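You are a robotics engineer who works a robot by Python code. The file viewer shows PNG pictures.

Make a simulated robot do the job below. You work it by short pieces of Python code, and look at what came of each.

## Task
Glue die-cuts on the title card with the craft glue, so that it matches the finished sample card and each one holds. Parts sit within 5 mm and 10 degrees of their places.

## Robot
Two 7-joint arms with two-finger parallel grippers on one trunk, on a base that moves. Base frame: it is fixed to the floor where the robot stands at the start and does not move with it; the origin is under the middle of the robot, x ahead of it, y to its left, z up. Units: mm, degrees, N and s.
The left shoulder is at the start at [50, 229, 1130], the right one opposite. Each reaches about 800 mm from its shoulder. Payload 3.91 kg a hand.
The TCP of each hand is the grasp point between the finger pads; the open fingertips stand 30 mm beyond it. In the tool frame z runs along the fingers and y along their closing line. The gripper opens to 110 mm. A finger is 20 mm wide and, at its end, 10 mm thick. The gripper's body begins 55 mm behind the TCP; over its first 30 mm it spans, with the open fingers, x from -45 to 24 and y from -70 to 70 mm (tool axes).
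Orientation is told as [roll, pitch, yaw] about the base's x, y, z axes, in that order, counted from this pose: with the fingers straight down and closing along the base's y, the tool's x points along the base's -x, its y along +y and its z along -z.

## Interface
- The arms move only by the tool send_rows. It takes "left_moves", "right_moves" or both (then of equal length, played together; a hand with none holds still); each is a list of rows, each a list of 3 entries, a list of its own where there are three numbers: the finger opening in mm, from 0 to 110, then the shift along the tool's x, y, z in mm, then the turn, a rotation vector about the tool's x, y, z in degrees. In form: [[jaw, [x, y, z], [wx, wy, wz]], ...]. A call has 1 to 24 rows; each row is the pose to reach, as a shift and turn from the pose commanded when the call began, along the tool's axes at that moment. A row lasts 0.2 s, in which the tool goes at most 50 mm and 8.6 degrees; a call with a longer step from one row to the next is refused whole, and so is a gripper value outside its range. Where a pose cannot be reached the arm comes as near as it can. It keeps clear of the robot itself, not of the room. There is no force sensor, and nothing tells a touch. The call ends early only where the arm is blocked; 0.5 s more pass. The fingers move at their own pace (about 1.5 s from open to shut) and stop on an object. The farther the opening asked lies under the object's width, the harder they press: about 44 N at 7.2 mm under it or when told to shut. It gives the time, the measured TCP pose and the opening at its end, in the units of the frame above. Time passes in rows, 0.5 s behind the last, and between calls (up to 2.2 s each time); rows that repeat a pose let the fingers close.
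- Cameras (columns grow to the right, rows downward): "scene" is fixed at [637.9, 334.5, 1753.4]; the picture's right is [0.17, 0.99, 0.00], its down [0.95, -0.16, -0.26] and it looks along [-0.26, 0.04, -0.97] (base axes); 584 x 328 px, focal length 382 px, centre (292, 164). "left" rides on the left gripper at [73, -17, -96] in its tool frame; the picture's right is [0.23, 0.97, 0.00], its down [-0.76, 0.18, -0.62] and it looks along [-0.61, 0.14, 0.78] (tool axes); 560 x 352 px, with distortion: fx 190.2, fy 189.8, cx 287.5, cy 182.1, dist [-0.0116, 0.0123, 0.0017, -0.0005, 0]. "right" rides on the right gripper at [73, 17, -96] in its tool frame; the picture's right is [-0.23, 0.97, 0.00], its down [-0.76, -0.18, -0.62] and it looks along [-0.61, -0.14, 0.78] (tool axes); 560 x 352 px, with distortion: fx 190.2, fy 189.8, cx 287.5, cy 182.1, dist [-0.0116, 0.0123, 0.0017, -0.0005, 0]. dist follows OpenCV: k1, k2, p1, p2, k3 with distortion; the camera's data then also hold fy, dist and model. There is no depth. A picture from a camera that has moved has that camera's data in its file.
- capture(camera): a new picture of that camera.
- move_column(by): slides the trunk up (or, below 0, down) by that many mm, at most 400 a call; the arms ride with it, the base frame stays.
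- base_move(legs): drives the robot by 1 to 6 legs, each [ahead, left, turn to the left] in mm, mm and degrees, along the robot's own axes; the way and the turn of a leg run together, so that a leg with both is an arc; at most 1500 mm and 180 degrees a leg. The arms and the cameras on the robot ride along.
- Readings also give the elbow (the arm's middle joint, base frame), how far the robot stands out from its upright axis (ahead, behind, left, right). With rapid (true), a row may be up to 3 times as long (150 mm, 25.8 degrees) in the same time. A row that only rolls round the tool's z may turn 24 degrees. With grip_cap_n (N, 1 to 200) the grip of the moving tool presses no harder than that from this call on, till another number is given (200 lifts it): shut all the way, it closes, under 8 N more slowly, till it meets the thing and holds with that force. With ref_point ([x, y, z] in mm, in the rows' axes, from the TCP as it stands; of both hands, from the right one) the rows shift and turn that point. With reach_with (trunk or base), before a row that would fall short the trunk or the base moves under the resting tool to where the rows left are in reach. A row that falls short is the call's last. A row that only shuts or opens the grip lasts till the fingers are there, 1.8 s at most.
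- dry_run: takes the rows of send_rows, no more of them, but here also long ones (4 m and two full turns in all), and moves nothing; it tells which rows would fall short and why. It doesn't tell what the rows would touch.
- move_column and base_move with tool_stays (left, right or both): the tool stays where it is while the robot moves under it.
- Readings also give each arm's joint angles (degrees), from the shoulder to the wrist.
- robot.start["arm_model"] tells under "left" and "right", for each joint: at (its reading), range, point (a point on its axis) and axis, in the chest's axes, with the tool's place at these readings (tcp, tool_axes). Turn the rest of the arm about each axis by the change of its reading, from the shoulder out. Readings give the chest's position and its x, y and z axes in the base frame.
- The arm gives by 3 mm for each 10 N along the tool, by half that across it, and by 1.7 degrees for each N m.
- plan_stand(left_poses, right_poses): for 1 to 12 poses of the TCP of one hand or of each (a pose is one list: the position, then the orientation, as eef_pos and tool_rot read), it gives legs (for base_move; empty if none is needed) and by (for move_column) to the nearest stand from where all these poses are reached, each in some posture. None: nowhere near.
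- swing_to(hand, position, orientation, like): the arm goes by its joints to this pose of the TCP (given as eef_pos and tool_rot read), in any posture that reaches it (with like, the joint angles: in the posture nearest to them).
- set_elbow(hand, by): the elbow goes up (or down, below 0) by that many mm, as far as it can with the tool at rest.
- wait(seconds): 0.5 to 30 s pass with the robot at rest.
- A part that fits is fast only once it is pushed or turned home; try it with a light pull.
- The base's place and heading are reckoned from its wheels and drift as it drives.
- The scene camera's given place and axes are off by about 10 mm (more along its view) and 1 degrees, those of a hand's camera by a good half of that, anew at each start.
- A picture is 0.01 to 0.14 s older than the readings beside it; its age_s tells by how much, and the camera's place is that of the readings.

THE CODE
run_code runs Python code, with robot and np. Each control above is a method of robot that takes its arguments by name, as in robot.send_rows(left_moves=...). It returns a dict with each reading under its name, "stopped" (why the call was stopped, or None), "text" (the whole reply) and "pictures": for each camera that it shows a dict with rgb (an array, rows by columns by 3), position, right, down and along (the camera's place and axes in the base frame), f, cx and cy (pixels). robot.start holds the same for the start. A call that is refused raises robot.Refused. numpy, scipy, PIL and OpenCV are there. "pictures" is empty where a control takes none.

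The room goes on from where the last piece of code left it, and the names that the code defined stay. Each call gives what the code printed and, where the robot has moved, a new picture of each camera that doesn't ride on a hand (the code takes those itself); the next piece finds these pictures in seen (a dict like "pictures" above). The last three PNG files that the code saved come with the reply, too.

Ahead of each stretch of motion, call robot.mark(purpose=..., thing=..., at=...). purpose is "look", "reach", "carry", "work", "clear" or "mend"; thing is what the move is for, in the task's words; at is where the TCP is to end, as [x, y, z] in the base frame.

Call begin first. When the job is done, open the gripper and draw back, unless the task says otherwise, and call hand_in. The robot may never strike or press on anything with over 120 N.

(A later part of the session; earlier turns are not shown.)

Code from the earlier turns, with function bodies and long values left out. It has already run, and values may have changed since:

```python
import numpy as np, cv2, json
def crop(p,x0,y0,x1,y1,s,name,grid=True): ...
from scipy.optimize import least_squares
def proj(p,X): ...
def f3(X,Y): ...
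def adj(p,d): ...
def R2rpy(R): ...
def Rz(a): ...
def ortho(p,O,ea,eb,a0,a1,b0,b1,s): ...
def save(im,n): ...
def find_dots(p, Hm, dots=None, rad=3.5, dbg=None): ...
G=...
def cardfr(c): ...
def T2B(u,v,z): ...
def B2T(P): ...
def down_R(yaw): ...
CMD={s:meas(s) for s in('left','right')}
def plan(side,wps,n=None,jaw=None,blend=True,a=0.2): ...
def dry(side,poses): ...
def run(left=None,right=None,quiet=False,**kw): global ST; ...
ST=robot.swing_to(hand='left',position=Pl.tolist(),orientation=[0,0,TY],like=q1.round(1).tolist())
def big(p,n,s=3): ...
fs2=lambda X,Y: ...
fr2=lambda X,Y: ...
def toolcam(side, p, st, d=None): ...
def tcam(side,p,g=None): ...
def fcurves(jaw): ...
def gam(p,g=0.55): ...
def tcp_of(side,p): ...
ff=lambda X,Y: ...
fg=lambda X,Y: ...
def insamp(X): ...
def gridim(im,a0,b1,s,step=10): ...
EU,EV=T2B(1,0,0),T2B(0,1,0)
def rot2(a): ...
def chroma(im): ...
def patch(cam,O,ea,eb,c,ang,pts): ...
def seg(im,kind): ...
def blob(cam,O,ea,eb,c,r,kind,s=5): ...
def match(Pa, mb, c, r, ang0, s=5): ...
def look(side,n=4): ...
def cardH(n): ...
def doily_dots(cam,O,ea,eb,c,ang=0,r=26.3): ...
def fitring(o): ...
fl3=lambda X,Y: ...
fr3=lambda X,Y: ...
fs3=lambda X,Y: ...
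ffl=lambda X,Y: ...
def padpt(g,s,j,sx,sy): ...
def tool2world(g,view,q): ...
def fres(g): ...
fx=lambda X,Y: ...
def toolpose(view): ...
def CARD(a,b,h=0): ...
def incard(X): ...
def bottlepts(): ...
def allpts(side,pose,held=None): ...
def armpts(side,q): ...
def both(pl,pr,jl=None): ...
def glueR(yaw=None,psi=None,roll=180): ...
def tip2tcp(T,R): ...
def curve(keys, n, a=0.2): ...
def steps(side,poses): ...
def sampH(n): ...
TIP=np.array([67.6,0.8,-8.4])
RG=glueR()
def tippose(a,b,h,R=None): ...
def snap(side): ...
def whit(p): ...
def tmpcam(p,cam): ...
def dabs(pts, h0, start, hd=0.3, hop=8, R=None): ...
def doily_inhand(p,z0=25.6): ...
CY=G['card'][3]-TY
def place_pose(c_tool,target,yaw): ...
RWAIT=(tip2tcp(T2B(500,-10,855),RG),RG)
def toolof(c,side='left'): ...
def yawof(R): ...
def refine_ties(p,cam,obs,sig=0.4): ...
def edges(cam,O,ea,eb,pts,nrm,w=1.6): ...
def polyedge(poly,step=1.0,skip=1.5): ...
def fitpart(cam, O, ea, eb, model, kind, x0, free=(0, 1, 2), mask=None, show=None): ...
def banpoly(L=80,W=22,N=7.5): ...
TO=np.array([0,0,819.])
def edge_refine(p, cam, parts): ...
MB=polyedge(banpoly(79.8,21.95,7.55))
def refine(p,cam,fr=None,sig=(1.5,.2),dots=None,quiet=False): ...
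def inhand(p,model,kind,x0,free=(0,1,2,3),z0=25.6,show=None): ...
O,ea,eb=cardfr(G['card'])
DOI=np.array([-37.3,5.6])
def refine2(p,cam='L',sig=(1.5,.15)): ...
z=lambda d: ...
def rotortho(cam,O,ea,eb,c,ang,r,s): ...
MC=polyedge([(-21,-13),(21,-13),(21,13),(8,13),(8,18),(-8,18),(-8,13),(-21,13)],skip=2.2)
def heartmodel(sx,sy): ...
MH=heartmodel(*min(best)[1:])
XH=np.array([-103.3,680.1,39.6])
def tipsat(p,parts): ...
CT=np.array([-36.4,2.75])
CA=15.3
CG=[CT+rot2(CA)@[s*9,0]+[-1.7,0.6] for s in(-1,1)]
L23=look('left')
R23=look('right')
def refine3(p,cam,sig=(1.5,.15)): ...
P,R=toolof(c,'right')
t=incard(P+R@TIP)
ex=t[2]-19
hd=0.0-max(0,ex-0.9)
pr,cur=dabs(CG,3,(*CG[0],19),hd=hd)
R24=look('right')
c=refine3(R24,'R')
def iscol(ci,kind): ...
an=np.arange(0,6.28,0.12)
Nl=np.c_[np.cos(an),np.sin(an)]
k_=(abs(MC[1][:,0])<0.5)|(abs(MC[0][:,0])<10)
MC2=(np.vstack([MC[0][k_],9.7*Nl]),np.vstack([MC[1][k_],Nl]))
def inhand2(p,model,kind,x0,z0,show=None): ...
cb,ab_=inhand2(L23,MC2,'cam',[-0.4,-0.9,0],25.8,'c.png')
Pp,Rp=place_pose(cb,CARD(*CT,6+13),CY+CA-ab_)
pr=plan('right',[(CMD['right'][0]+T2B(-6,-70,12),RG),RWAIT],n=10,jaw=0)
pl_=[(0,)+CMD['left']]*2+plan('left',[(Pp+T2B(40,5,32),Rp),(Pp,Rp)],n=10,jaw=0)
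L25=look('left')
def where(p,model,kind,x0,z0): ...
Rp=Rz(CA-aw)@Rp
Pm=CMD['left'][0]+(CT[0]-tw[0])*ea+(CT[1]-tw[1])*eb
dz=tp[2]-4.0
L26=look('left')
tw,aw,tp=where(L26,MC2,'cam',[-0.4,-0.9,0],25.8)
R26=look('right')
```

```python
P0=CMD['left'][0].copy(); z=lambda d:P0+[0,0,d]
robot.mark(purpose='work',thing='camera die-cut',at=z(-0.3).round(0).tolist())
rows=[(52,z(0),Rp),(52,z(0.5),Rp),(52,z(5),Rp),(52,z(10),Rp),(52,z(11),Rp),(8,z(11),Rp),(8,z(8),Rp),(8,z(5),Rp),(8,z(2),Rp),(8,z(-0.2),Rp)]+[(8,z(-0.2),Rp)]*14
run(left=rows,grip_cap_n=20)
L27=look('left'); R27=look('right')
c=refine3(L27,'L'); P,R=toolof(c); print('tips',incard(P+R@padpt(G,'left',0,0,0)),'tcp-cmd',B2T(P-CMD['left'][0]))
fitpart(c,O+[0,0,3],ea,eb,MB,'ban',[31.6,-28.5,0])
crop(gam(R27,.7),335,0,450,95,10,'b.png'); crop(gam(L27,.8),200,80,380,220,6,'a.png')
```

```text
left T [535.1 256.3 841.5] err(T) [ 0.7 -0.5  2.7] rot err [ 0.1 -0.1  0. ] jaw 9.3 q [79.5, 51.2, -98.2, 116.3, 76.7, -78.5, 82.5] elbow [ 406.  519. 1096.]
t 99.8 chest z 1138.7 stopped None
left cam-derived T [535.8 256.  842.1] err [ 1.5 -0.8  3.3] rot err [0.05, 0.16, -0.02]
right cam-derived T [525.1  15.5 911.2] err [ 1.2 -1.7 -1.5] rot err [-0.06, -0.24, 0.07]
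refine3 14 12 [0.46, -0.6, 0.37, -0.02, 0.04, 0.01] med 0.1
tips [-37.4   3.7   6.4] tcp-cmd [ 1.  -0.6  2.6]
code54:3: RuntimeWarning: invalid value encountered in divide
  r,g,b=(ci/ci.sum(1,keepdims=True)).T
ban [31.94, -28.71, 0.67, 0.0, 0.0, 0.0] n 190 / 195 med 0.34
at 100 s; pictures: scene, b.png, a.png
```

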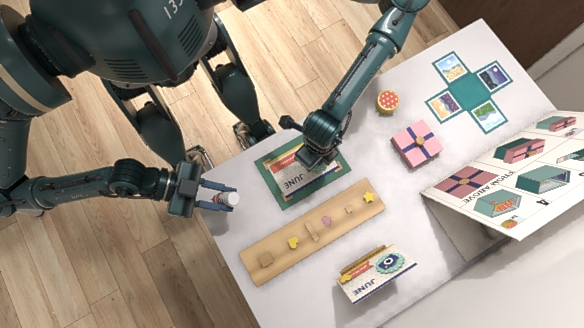

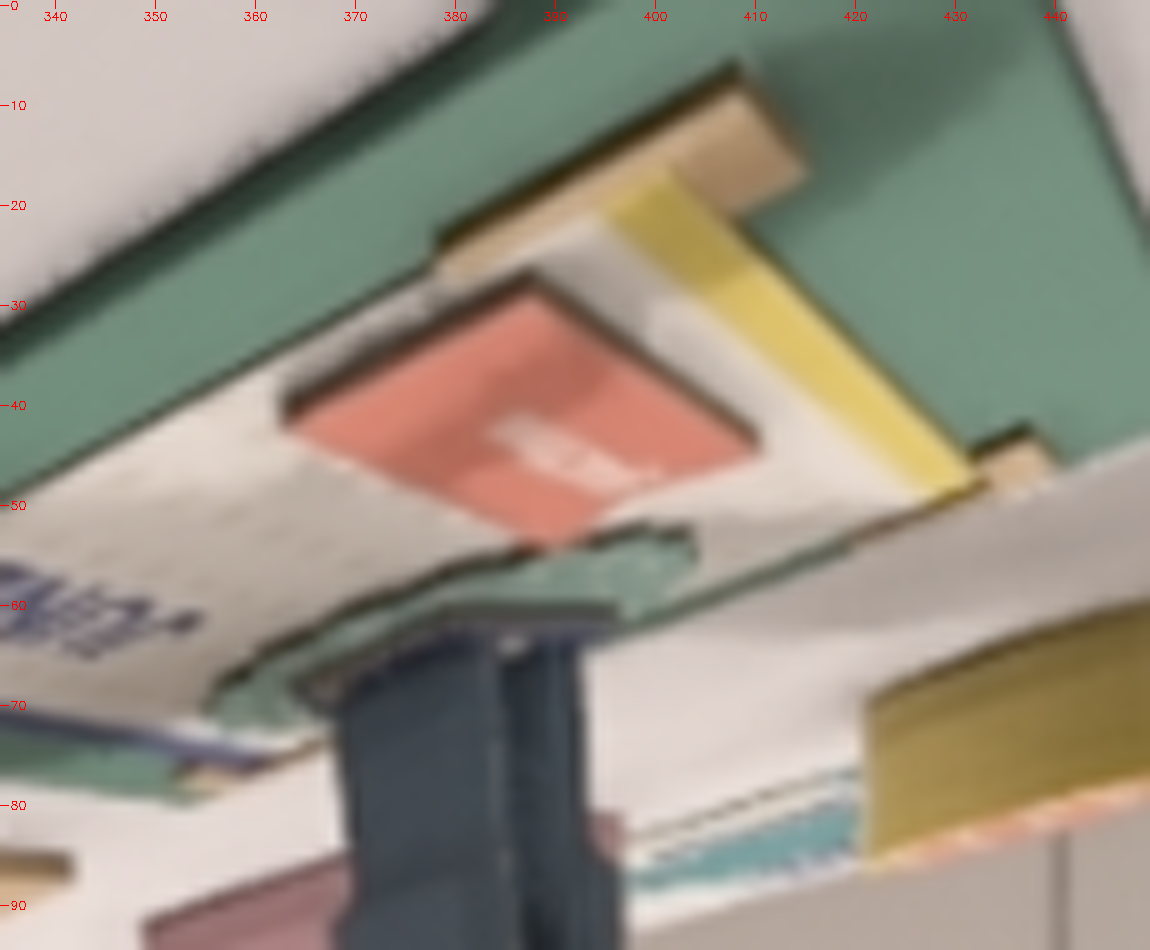

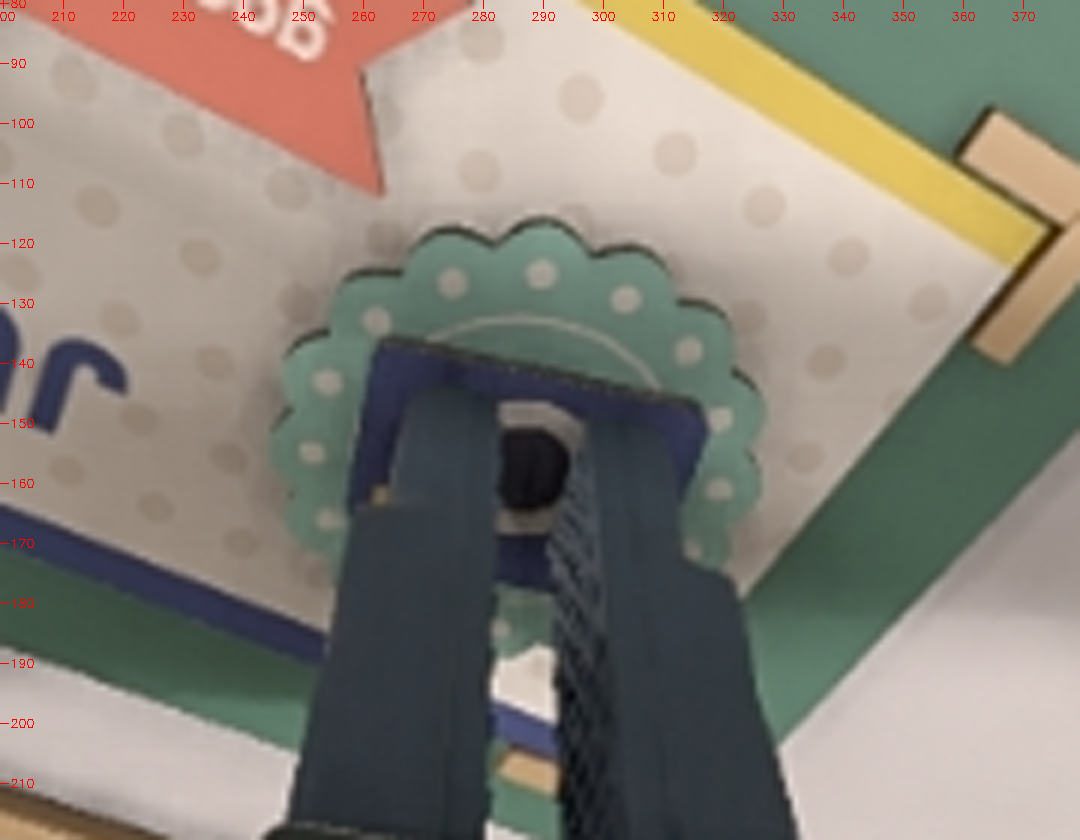

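```python
YH=39.6-90; up=np.array([np.cos(np.radians(39.6)),np.sin(np.radians(39.6))])
hg=np.array([680.1,103.3])-2.0*up
Ph=T2B(*hg,819+28.3+22)
mv=plan('left',[(CMD['left'][0]+[0,0,24],Rp),(T2B(612,190,890),down_R(-18)),(Ph,down_R(YH))],n=14,jaw=38)
for i in range(3): mv[i]=(8,)+mv[i][1:]
both(mv,[(0,)+CMD['right']],38); dry('left',mv)
robot.mark(purpose='reach',thing='yellow heart die-cut',at=Ph.round(0).tolist())
run(left=mv)
L28=look('left'); big(L28,'a.png')
t=tipsat(L28,[(TO,-EV,EU,MH,'heart',XH)])
```

```text
hand-hand [125. 125. 122. 114. 104.  94.  85.  79.  74.  69.  65.  62.  61.  62.] 
forearm-right [184. 189. 189. 185. 179. 173. 169. 165. 161. 157. 151. 146. 142. 140.] 
right low [47. 47. 47. 47. 47. 47. 47. 47. 47. 47. 47. 47. 47. 47.]
{'left': array([ 83.7,  13.2, -95.1,  69.6,  86.5, -81.8,   6.8]), 'right': array([ 18.1,  44.4, -48.4, 135.5,  24.5, -43.9,  21.4])}
every row is in reach
left T [679.2 101.2 869.6] err(T) [ 0.7 -0.8  0.3] rot err [ 0.   0.1 -0.1] jaw 38.3 q [83.7, 13.2, -94.6, 69.7, 86.4, -82.4, 6.7] elbow [ 502.  342. 1100.]
t 103.0 chest z 1136.1 stopped None
left cam-derived T [676.3 101.7 869. ] err [-2.3 -0.3 -0.3] rot err [0.15, 0.3, -0.18]
edge refine [1.11, 1.75, 1.66, 0.03, 0.01, -0.02] 107 0.07
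tips [679.  102.1 840.7] tcp-cmd [ 0.3 -0.9 -0.5] rpy [-0.   0.3] -50.6
at 103 s; pictures: scene, a.png
```

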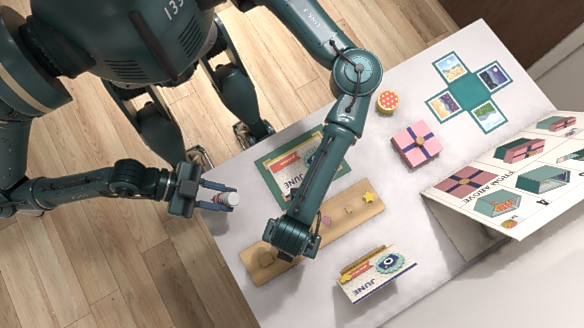

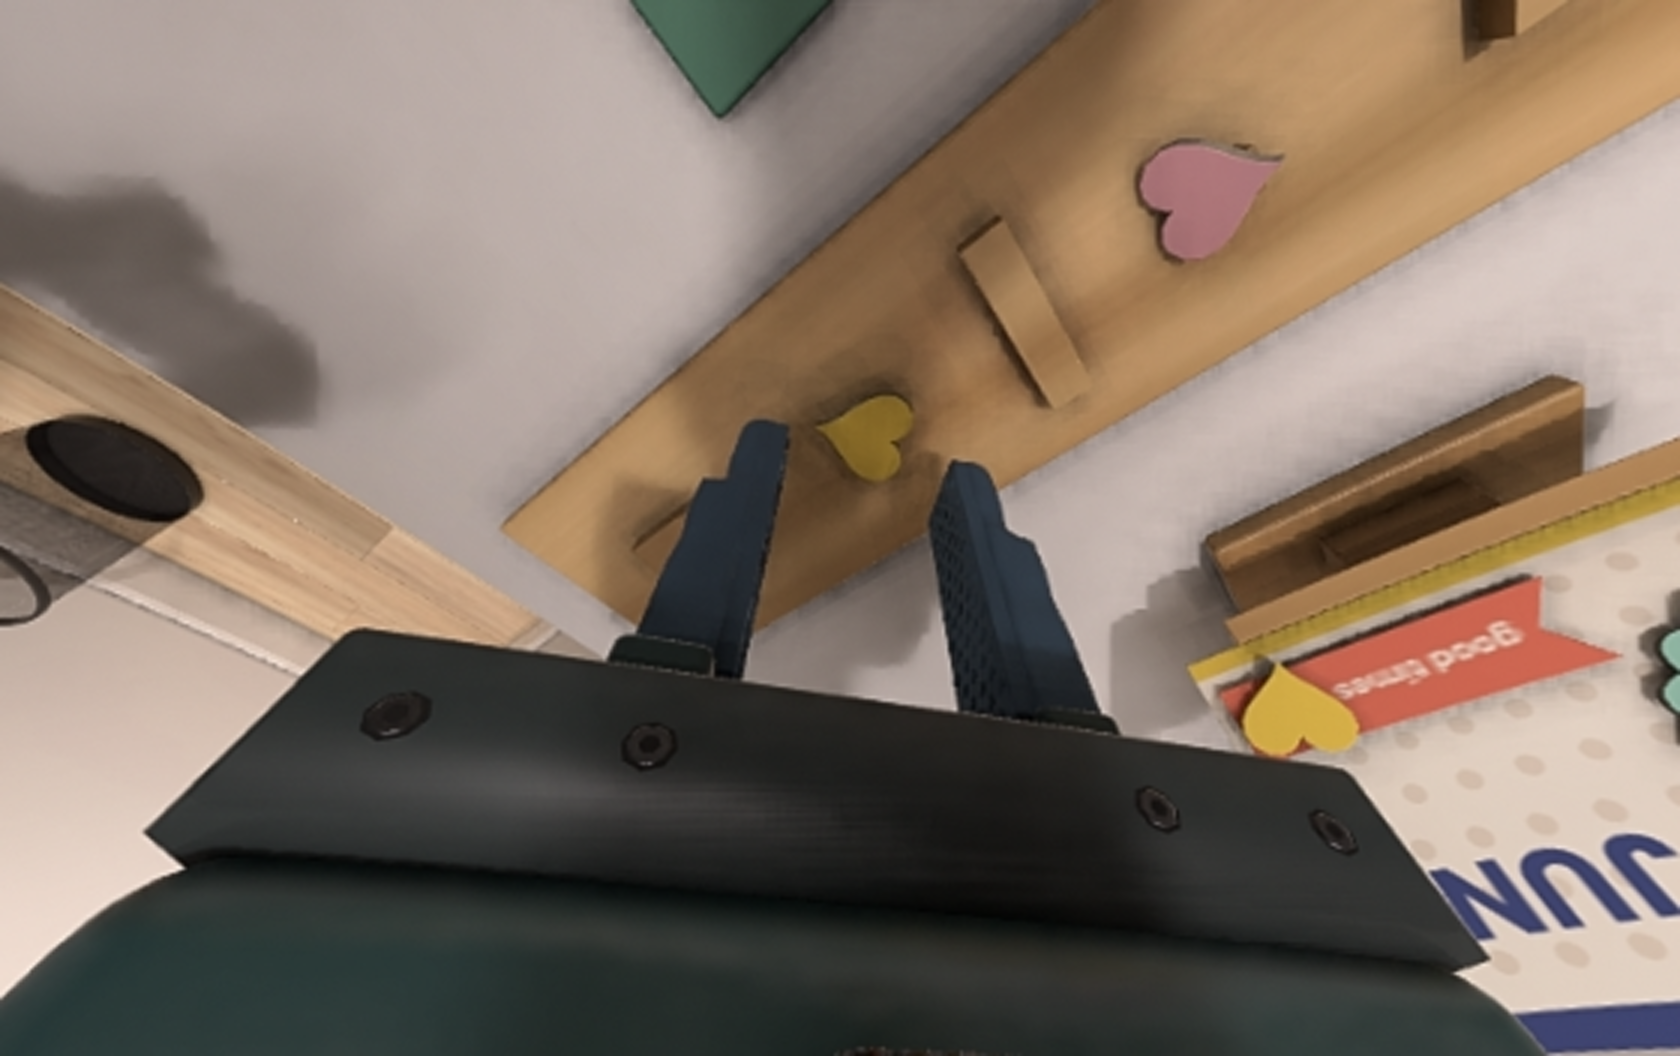

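```python
c=refine_ties(L28,'L',dict(matFR=f3(720,119),trayNR=f3(501,527),sBR=f3(1187,667),hpt=f3(816,427))); P,R=toolof(c); t2=B2T(P+R@padpt(G,'left',0,0,0)); print(t2)
goal=np.r_[hg,816.6]; tt=np.r_[t[:2],(t[2]+t2[2])/2]
Pc=CMD['left'][0]+T2B(*(goal-tt)); Rc=down_R(YH)
robot.mark(purpose='reach',thing='yellow heart die-cut',at=Pc.round(0).tolist())
run(left=plan('left',[(Pc,Rc)],n=5,jaw=38))
L29=look('left'); t=tipsat(L29,[(TO,-EV,EU,MH,'heart',XH)]); print(goal-t); big(L29,'a.png')
R29=look('right'); crop(gam(R29,.7),205,70,265,125,16,'b.png')
```

```text
refine [0.64, 1.49, 2.52, 0.07, -0.09, 0.06] {'matFR': [-0.3, 0.0], 'trayNR': [0.3, 0.4], 'sBR': [-0.3, 0.2], 'hpt': [0.8, -0.5]}
[679.2 101.7 839.9]
left T [678.5 101.8 846.7] err(T) [ 0.4 -0.2  1.1] rot err [ 0.1 -0.  -0. ] jaw 38.3 q [81.3, 12.6, -95.3, 68.3, 84.7, -80.4, 6.3] elbow [ 501.  338. 1087.]
t 104.4 chest z 1136.1 stopped None
left cam-derived T [676.3 101.3 845.3] err [-1.8 -0.7 -0.3] rot err [0.06, 0.19, 0.0]
edge refine [1.17, 1.35, 2.43, 0.04, 0.0, 0.01] 107 0.09
tips [679.3 101.5 816.1] tcp-cmd [ 1.  -1.3 -1.3] rpy [-0.   0.2] -50.4
[-0.7  0.5  0.5]
right cam-derived T [525.5  15.6 910.9] err [ 1.7 -1.6 -1.8] rot err [-0.08, -0.21, 0.07]
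at 104 s; pictures: scene, a.png, b.png
```

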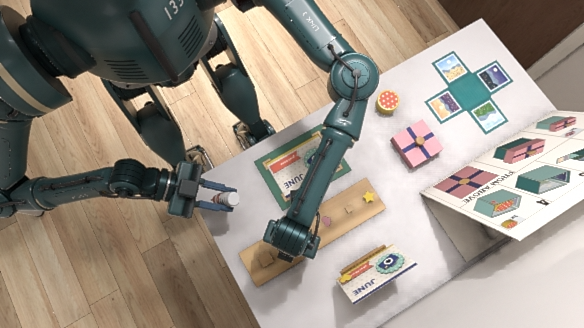

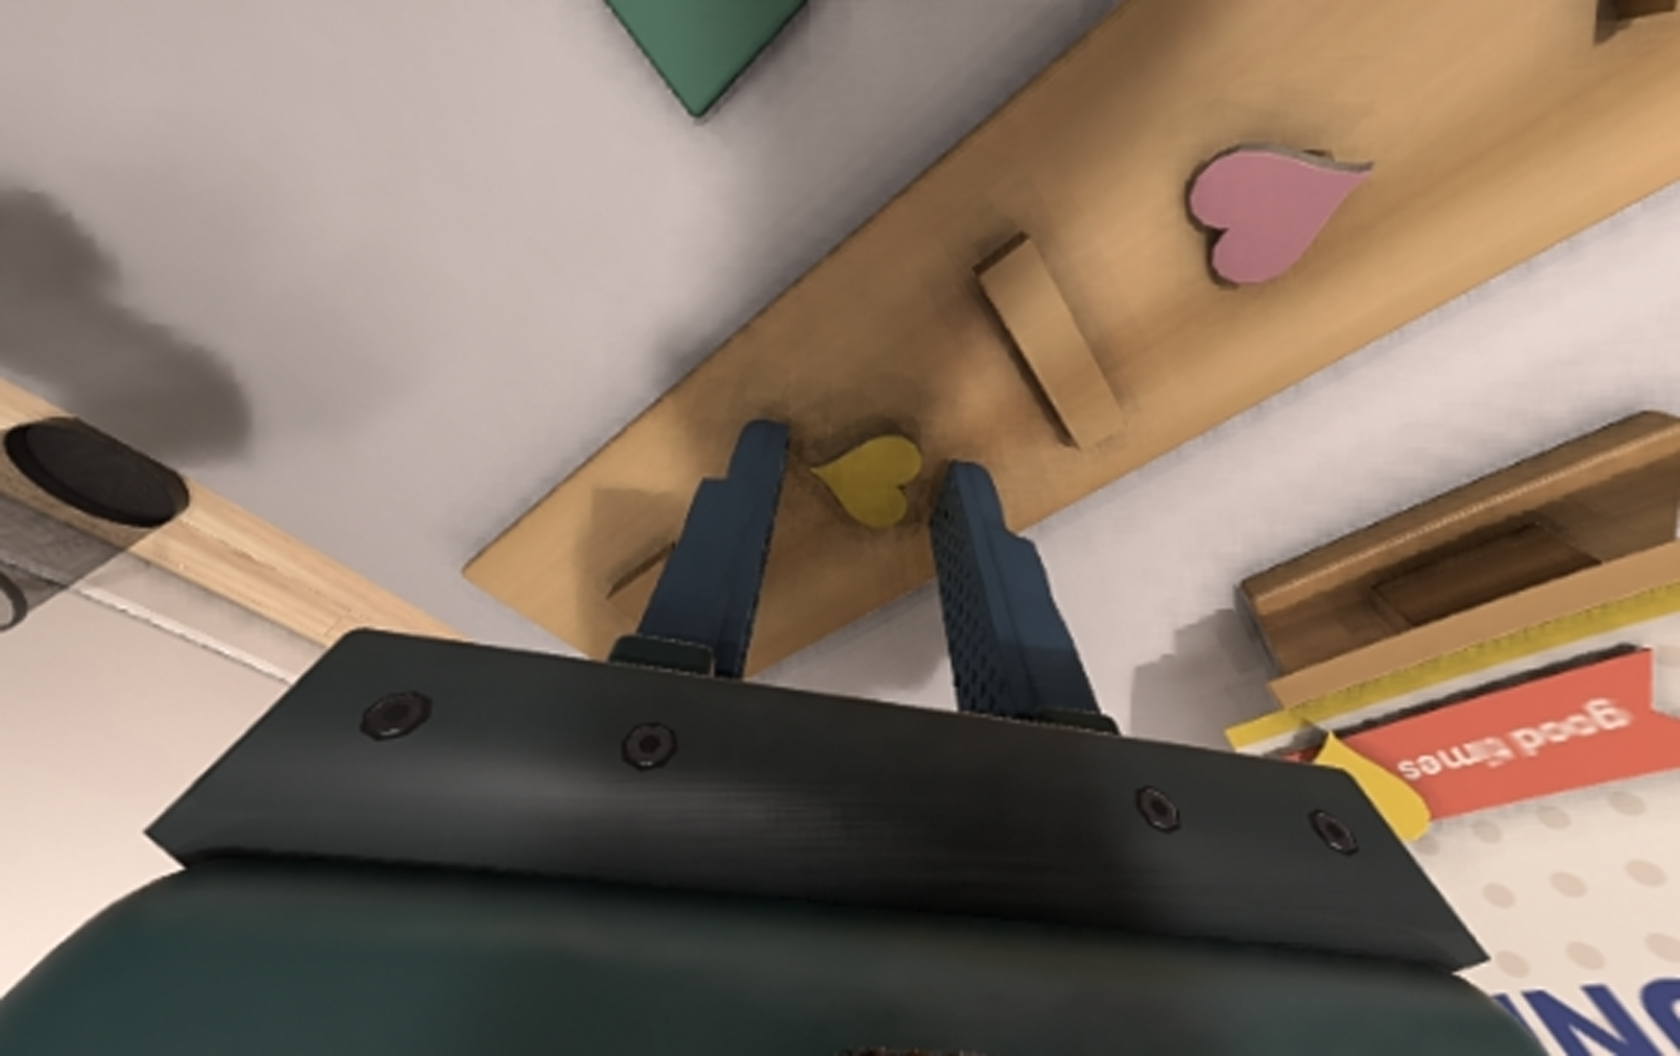

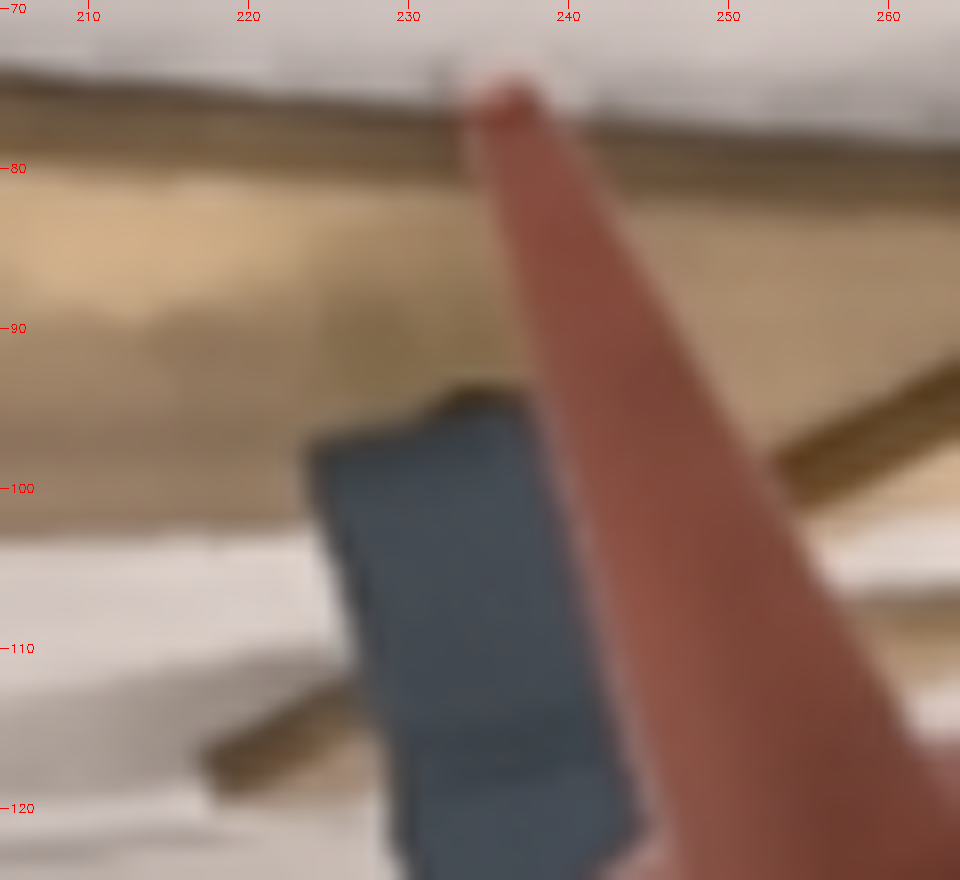

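```python
Pc2=Pc+T2B(-0.3,0.3,0.3)
robot.mark(purpose='reach',thing='yellow heart die-cut',at=Pc2.round(0).tolist())
run(left=[(0,Pc2,Rc)]*3,grip_cap_n=6)
L30=look('left'); crop(gam(L30,.7),240,125,340,195,12,'c.png')
cb,ab_=inhand2(L30,MH,'heart',[-2.5,0,90],25.3)
assert 21<ST['left_opening']<28 and abs(ab_-90)<8
HT=np.array([57.75,-27.4]); HA=-14.8; HG=(56.2,-27.2)
LW=(T2B(668,165,905),down_R(CY+HA-ab_))
pl_=plan('left',[(Pc2+[0,0,32],Rc),LW],n=12,jaw=0)
pr=[(0,)+CMD['right']]*4+plan('right',[tippose(88,-32,36),tippose(*HG,3+16)],n=10,jaw=0)
both(pl_,pr,26); dry('left',pl_)
robot.mark(purpose='carry',thing='yellow heart die-cut',at=LW[0].round(0).tolist())
run(left=pl_,right=pr)
L31=look('left'); R31=look('right'); big(L31,'a.png'); big(R31,'b.png')
```

```text
left T [678.1 102.1 846.6] err(T) [ 0.3 -0.1  0.7] rot err [ 0.1 -0.  -0. ] jaw 25.5 q [81.3, 12.8, -95.2, 68.5, 84.7, -80.3, 6.4] elbow [ 503.  339. 1088.]
t 106.1 chest z 1136.1 stopped None
left cam-derived T [675.9 101.6 845.1] err [-1.9 -0.6 -0.8] rot err [0.05, 0.18, 0.0]
heart [-2.69, -0.85, 89.89, 0.0, 0.0, 0.0] n 107 / 107 med 0.1
hand-hand [61. 63. 67. 70. 68. 66. 64. 62. 61. 60. 59. 60. 68. 64.] 
forearm-right [136. 147. 152. 156. 157. 156. 154. 152. 151. 150. 148. 147. 146. 147.] 
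right low [47. 47. 47. 47. 47. 47. 46. 45. 43. 41. 39. 35. 25. 20.]
{'left': array([ 87.3,  25.3, -93.4,  81.4,  88.2, -85.1, -48.4]), 'right': array([ 21.1,   9.3, -61.7, 115.7,   2.1, -54.6,  23.2])}
every row is in reach
left T [669.7 164.9 906.3] err(T) [ 1.7 -0.1  1.3] rot err [-0.1 -0.3  0.2] jaw 25.5 q [87.5, 25.2, -93.6, 81.3, 88.5, -85.0, -48.3] elbow [ 486.  405. 1121.]
right T [525.  190.8 883.3] err(T) [-0.3  0.2 -1.6] rot err [-0.3 -0.1  0. ] jaw 28.9 q [20.8, 9.0, -61.3, 115.5, 2.3, -54.6, 22.5] elbow [ 314. -200.  852.]
t 109.3 chest z 1136.1 stopped None
left cam-derived T [666.2 166.  905.4] err [-1.8  1.   0.4] rot err [0.04, -0.06, 0.11]
right cam-derived T [527.6 190.1 884.6] err [ 2.4 -0.5 -0.3] rot err [-0.18, -0.22, 0.03]
at 109 s; pictures: scene, c.png, a.png, b.png
```

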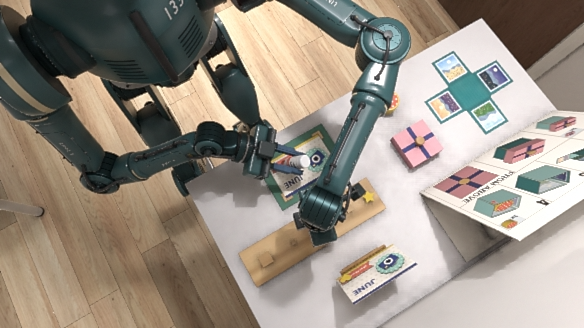

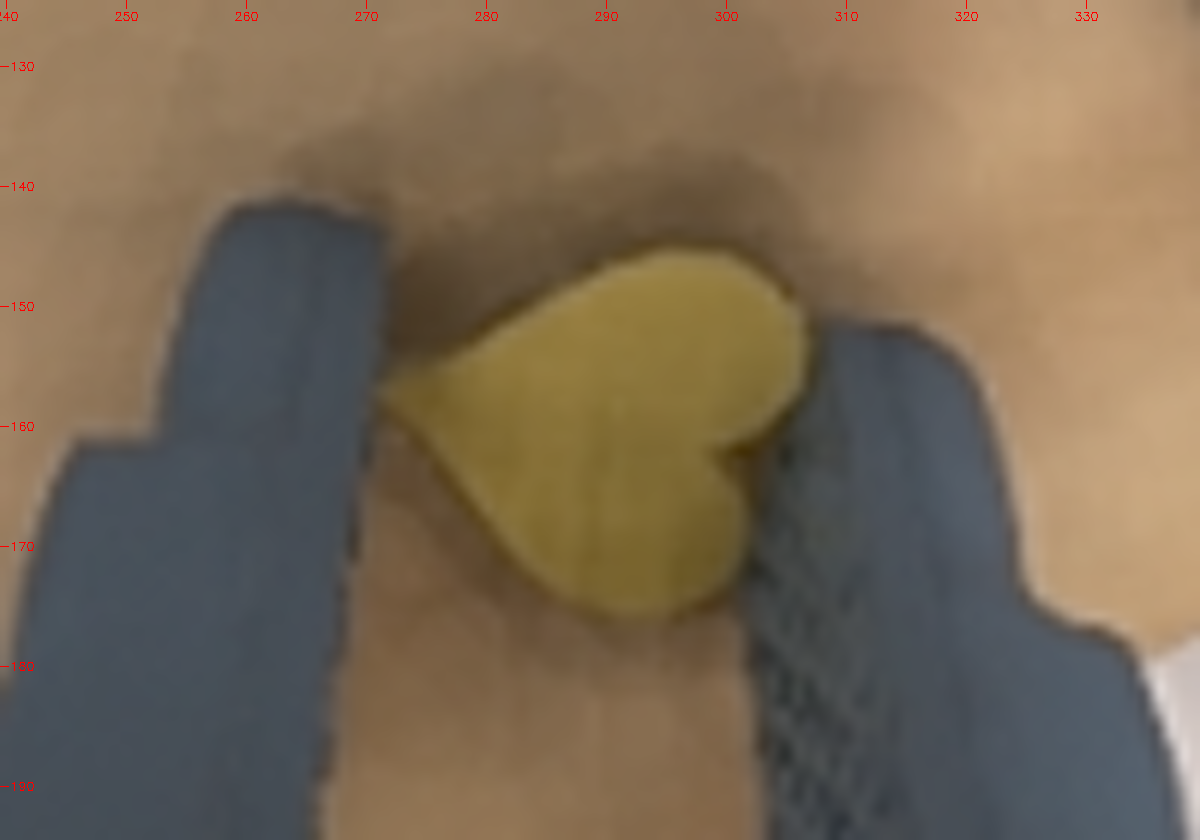

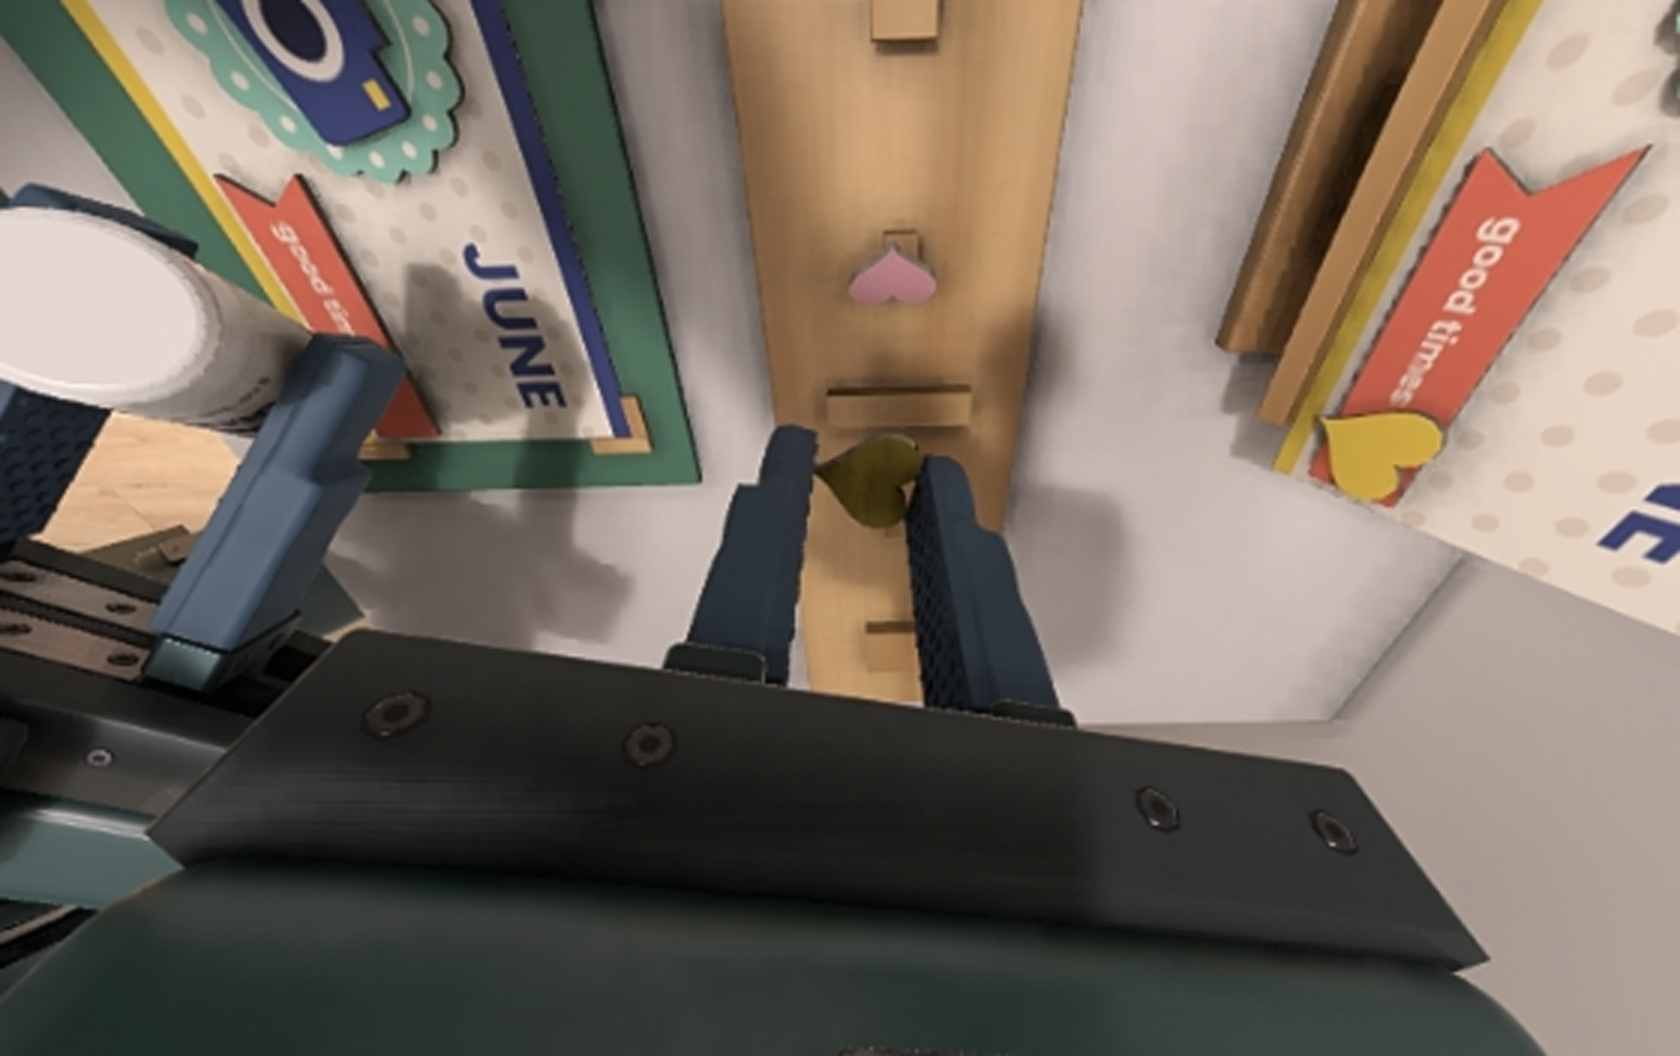

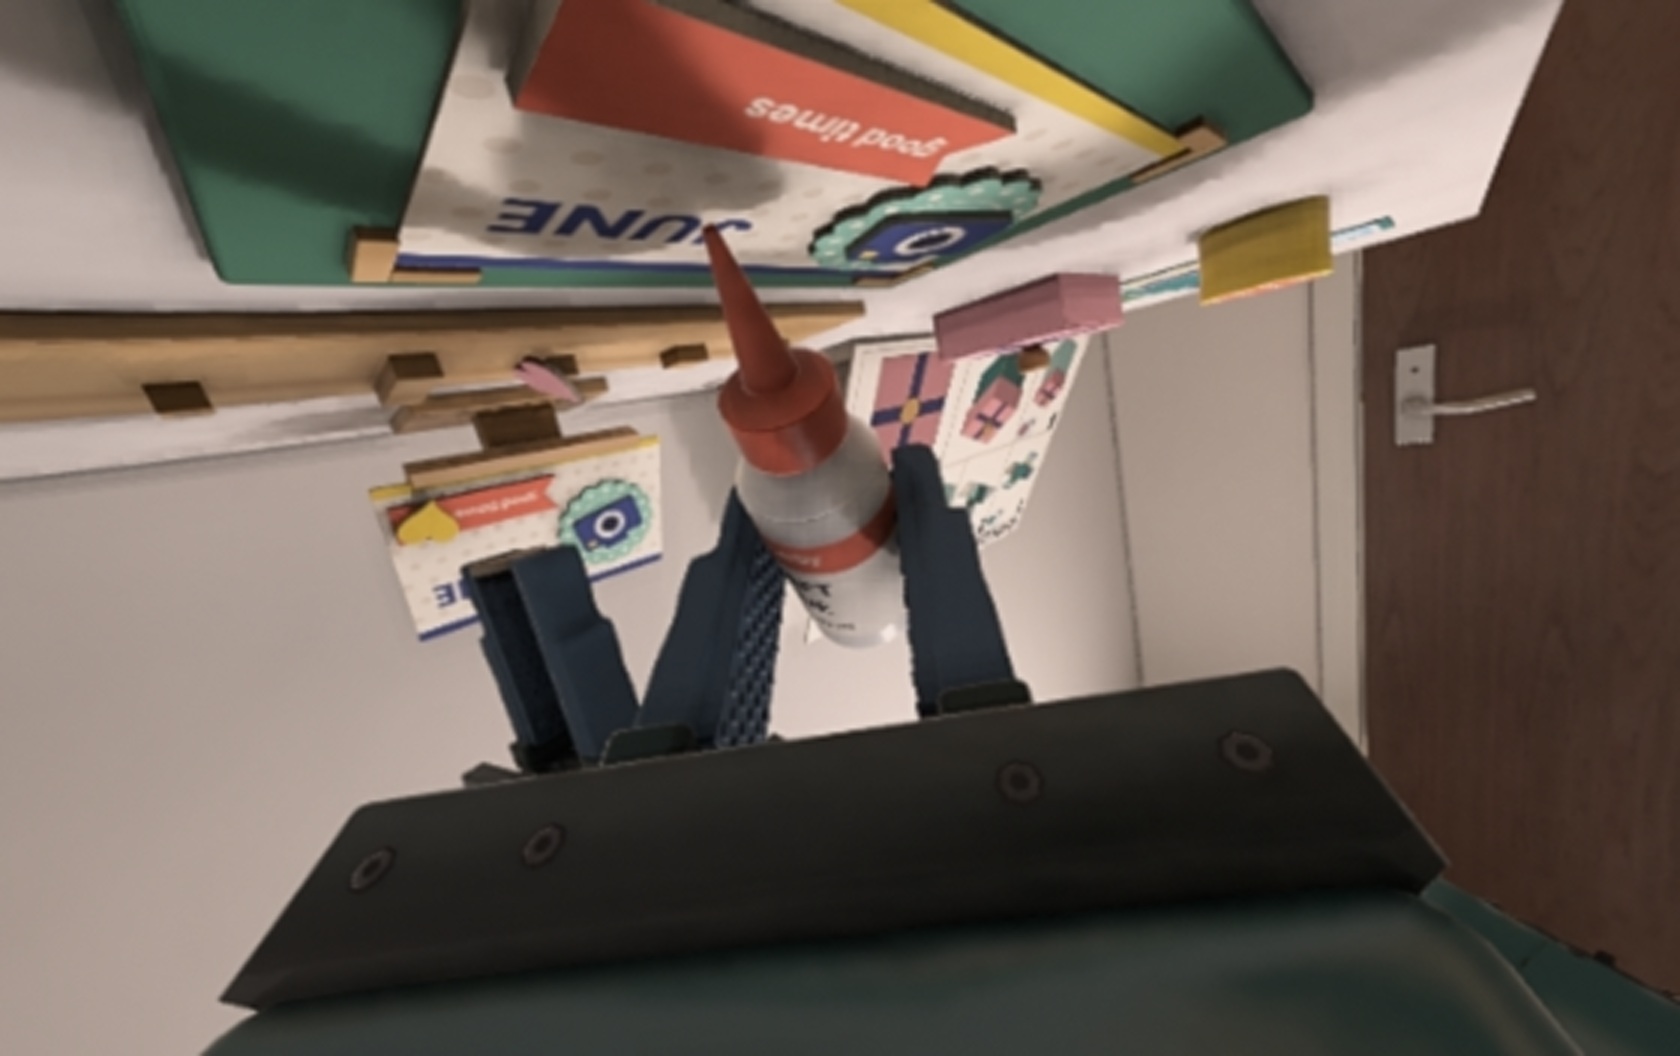

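```python
XBc=np.array([31.6,-28.7,0.68])
P,R=toolof(tmpcam(R31,'R'),'right'); print('tip (arm)',incard(P+R@TIP))
c=edge_refine(R31,'R',[(O+[0,0,3],ea,eb,MB,'ban',XBc)]); P,R=toolof(c,'right'); t=incard(P+R@TIP); print('tip (picture)',t)
ex=t[2]-19; assert -1.5<ex<3.2 and np.linalg.norm(t[:2]-HG)<3
hd=-max(0,ex-0.7); HG2=np.array(HG)+0.6*(np.array(HG)-t[:2]); print(hd,HG2)
pr,cur=dabs([HG2],3,(*HG,19),hd=hd)
pr=[(0,)+tippose(*HG2,15)]+pr
pr+=[(0,)+tippose(cur[0],cur[1],8)]+[(0,)+tippose(*o) for o in[(cur[0]+3,cur[1]-2,17),(cur[0]+14,cur[1]-7,25),(cur[0]+28,cur[1]-11,30)]]
steps('right',pr); both([(0,)+CMD['left']],pr,26)
robot.mark(purpose='work',thing='craft glue',at=tippose(*HG2,3)[0].round(0).tolist())
run(right=pr,grip_cap_n=20)
R32=look('right'); c=edge_refine(R32,'R',[(O+[0,0,3],ea,eb,MB,'ban',XBc)])
im=gridim(ortho(c,O+[0,0,3],ea,eb,20,85,-55,-5,14),20,-5,14)
for q in HT+MH[0]@rot2(HA).T: cv2.circle(im,(int((q[0]-20)*14),int((-5-q[1])*14)),1,(0,255,0),-1)
save(im,'a.png'); big(R32,'b.png')
```

```text
tip (arm) [ 57.  -26.6  20.1]
edge refine [0.72, -1.37, 1.26, -0.47, -0.05, -0.64] 189 0.06
tip (picture) [ 54.8 -26.8  18.5]
0 [ 57.  -27.4]
max step 15.4 0.0
hand-hand [67. 69. 72. 73. 73. 73. 71. 69. 70. 68.] 
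forearm-right [151. 155. 158. 160. 160. 160. 156. 151. 152. 155.] 
right low [16. 11.  7.  4.  4.  4.  9. 18. 26. 31.]
{'left': array([ 87.4,  25.3, -93.7,  81.4,  88.4, -84.9, -48.4]), 'right': array([ 19.5,  13.9, -60.1, 122.5,   3.9, -56.6,  22.5])}
right T [514.5 162.5 895.8] err(T) [ 0.5  0.6 -0.1] rot err [-0.3 -0.1  0.1] jaw 28.5 q [20.1, 14.2, -60.5, 122.3, 3.9, -56.6, 23.0] elbow [ 310. -229.  856.]
t 111.8 chest z 1136.6 stopped None
right cam-derived T [516.3 162.9 895.6] err [ 2.3  1.  -0.4] rot err [-0.17, -0.25, 0.17]
edge refine [-1.07, -0.25, 0.06, -0.53, -0.05, -0.97] 194 0.05
at 112 s; pictures: scene, a.png, b.png
```

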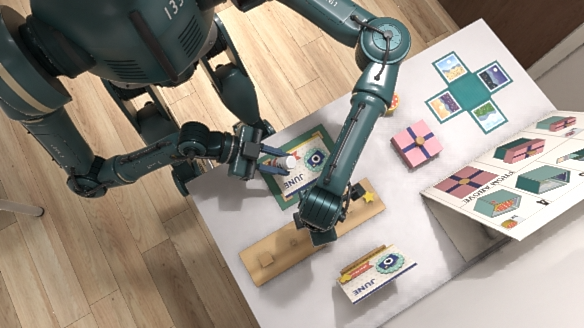

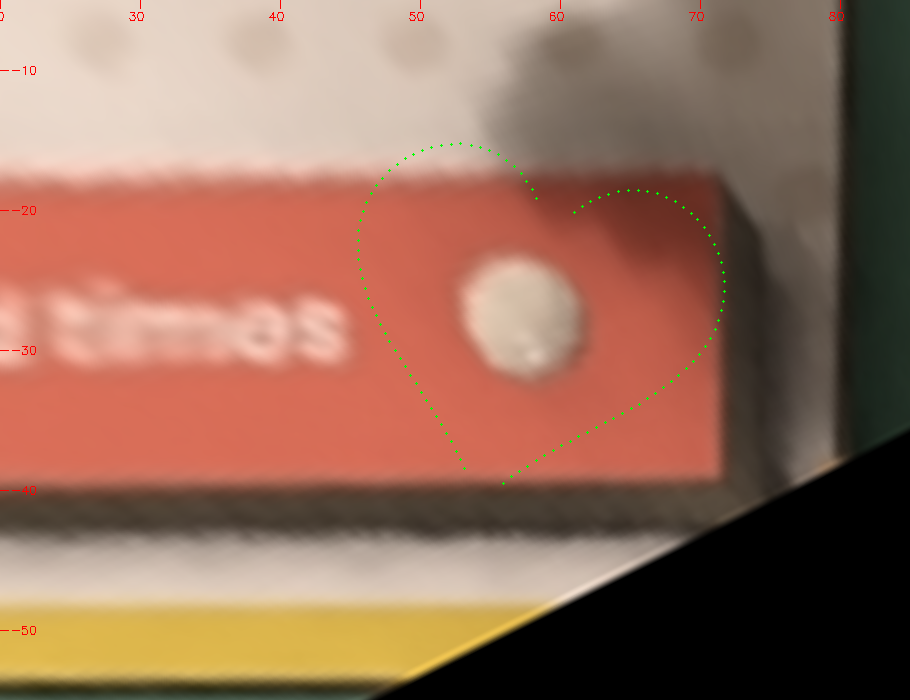

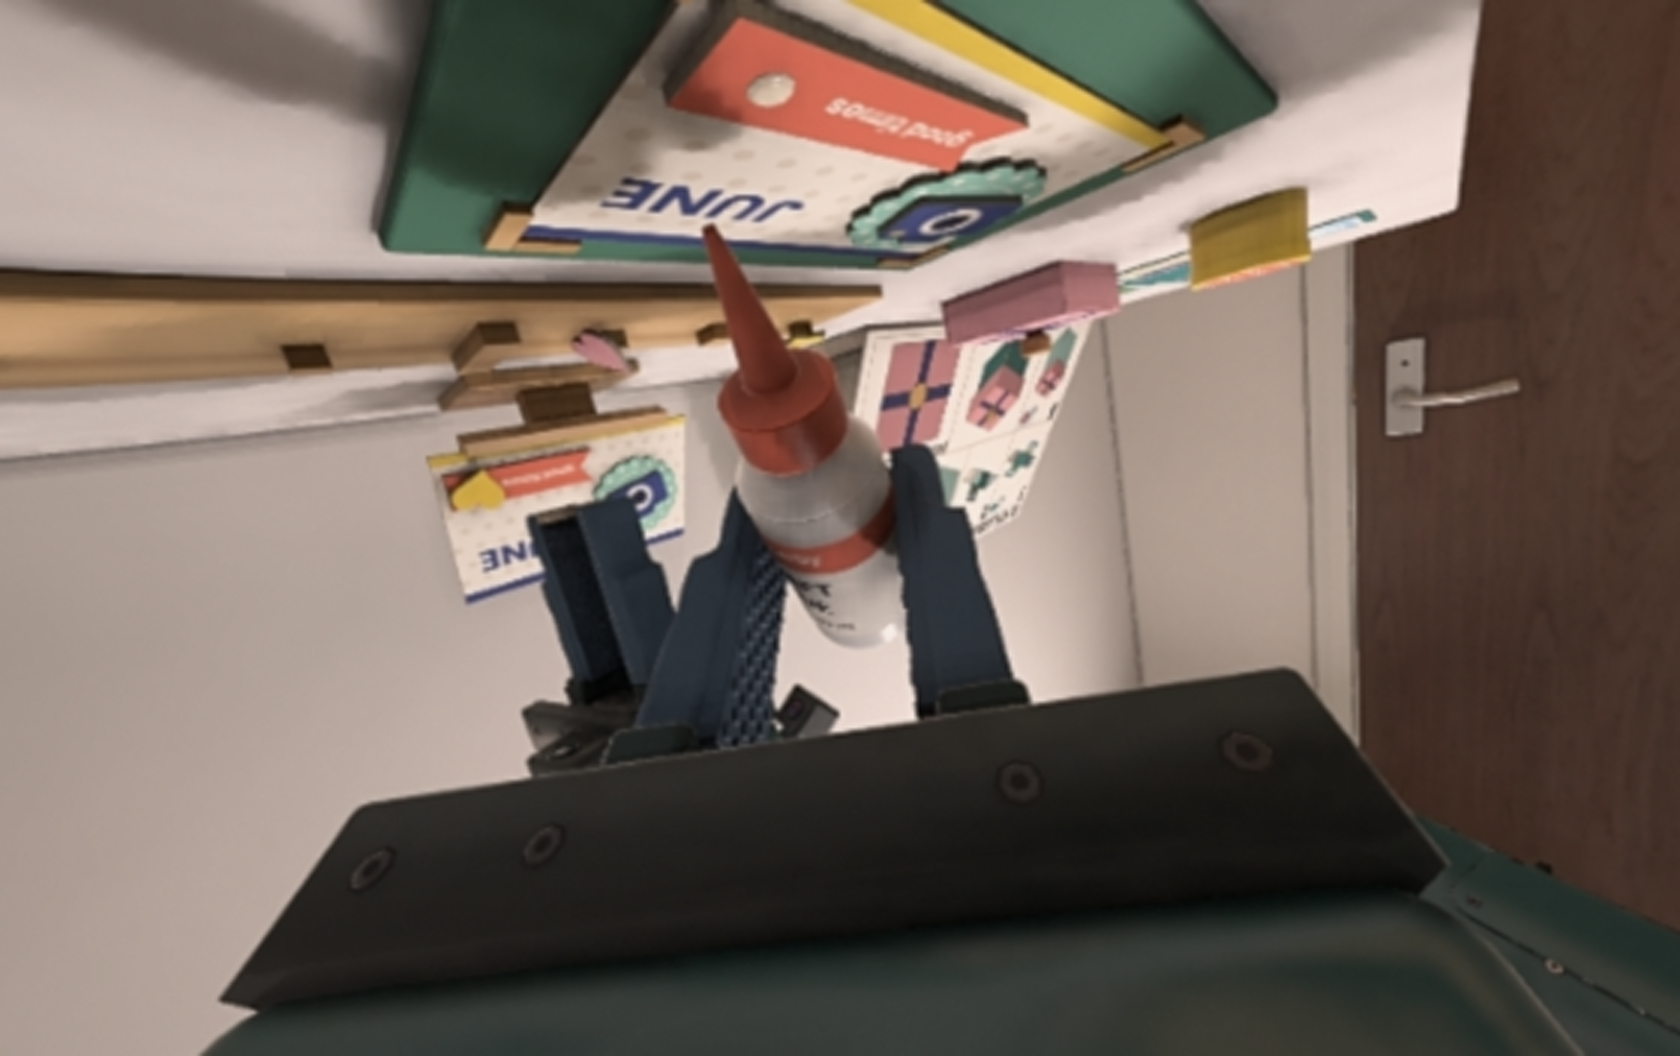

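```python
cb,ab_=inhand2(L31,MH,'heart',[-2.7,-0.85,90],25.3)
Pp,Rp=place_pose(cb,CARD(*HT,6+13),CY+HA-ab_); print(B2T(Pp),CY+HA-ab_)
pr=plan('right',[(CMD['right'][0]+T2B(0,-50,10),RG),RWAIT],n=8,jaw=0)
pl_=[(0,)+CMD['left']]*2+plan('left',[(Pp+T2B(40,4,30),Rp),(Pp,Rp)],n=10,jaw=0)
both(pl_,pr,26); dry('left',pl_)
robot.mark(purpose='carry',thing='yellow heart die-cut',at=Pp.round(0).tolist())
run(left=pl_,right=pr,grip_cap_n=6)
L33=look('left'); big(L33,'b.png')
tw,aw,tp=where(L33,MH,'heart',[-2.7,-0.85,90],25.3)
c=refine3(L33,'L'); fitpart(c,O+[0,0,3],ea,eb,MB,'ban',[31.6,-28.5,0],mask=lambda P:P[:,0]<5);
```

```text
heart [-2.66, -0.8, 89.59, 0.0, 0.0, 0.0] n 106 / 107 med 0.22
[500.4 161.7 851.2] -104.61417258307384
hand-hand [64. 62. 59. 57. 60. 58. 66. 69. 64. 62. 59. 59.] 
forearm-right [155. 157. 155. 147. 142. 138. 138. 136. 129. 121. 112. 107.] 
right low [33. 38. 41. 43. 45. 46. 47. 47. 47. 47. 47. 47.]
{'left': array([  81.7,   35.8, -100. ,  119.4,   76.7,  -80.5,  -19.1]), 'right': array([ 18.4,  44.4, -48.5, 135.9,  24.3, -44.3,  21.8])}
every row is in reach
left T [500.4 161.2 849.9] err(T) [ 0.  -0.5 -1.3] rot err [-0.2 -0.1 -0.1] jaw 25.5 q [82.0, 35.8, -99.9, 119.4, 77.0, -80.5, -19.3] elbow [ 456.  456. 1092.]
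right T [524.9  17.8 912.7] err(T) [ 1.1  0.6 -0. ] rot err [-0.3 -0.1  0.1] jaw 28.9 q [19.1, 44.4, -48.5, 136.1, 24.9, -45.0, 21.8] elbow [ 282. -374.  920.]
t 114.5 chest z 1133.6 stopped None
left cam-derived T [499.  163.4 849. ] err [-1.4  1.7 -2.1] rot err [-0.02, -0.11, -0.19]
refine3 7 7 [1.03, 1.92, 0.54, 0.02, -0.05, 0.05] med 0.18
heart [-2.63, -0.8, 90.48, 0.0, 0.0, 0.0] n 107 / 107 med 0.13
part top in card [ 58.  -27.7  17.7] angle -14.04 tips [ 57.8 -29.6  14.8] tcp-cmd [-0.3 -0.2 -1.3] tilt [ 0.1 -0. ]
refine3 7 7 [1.03, 1.92, 0.54, 0.02, -0.05, 0.05] med 0.18
ban [31.79, -28.81, 0.23, 0.0, 0.0, 0.0] n 109 / 195 med 0.1
at 114 s; pictures: scene, b.png
```

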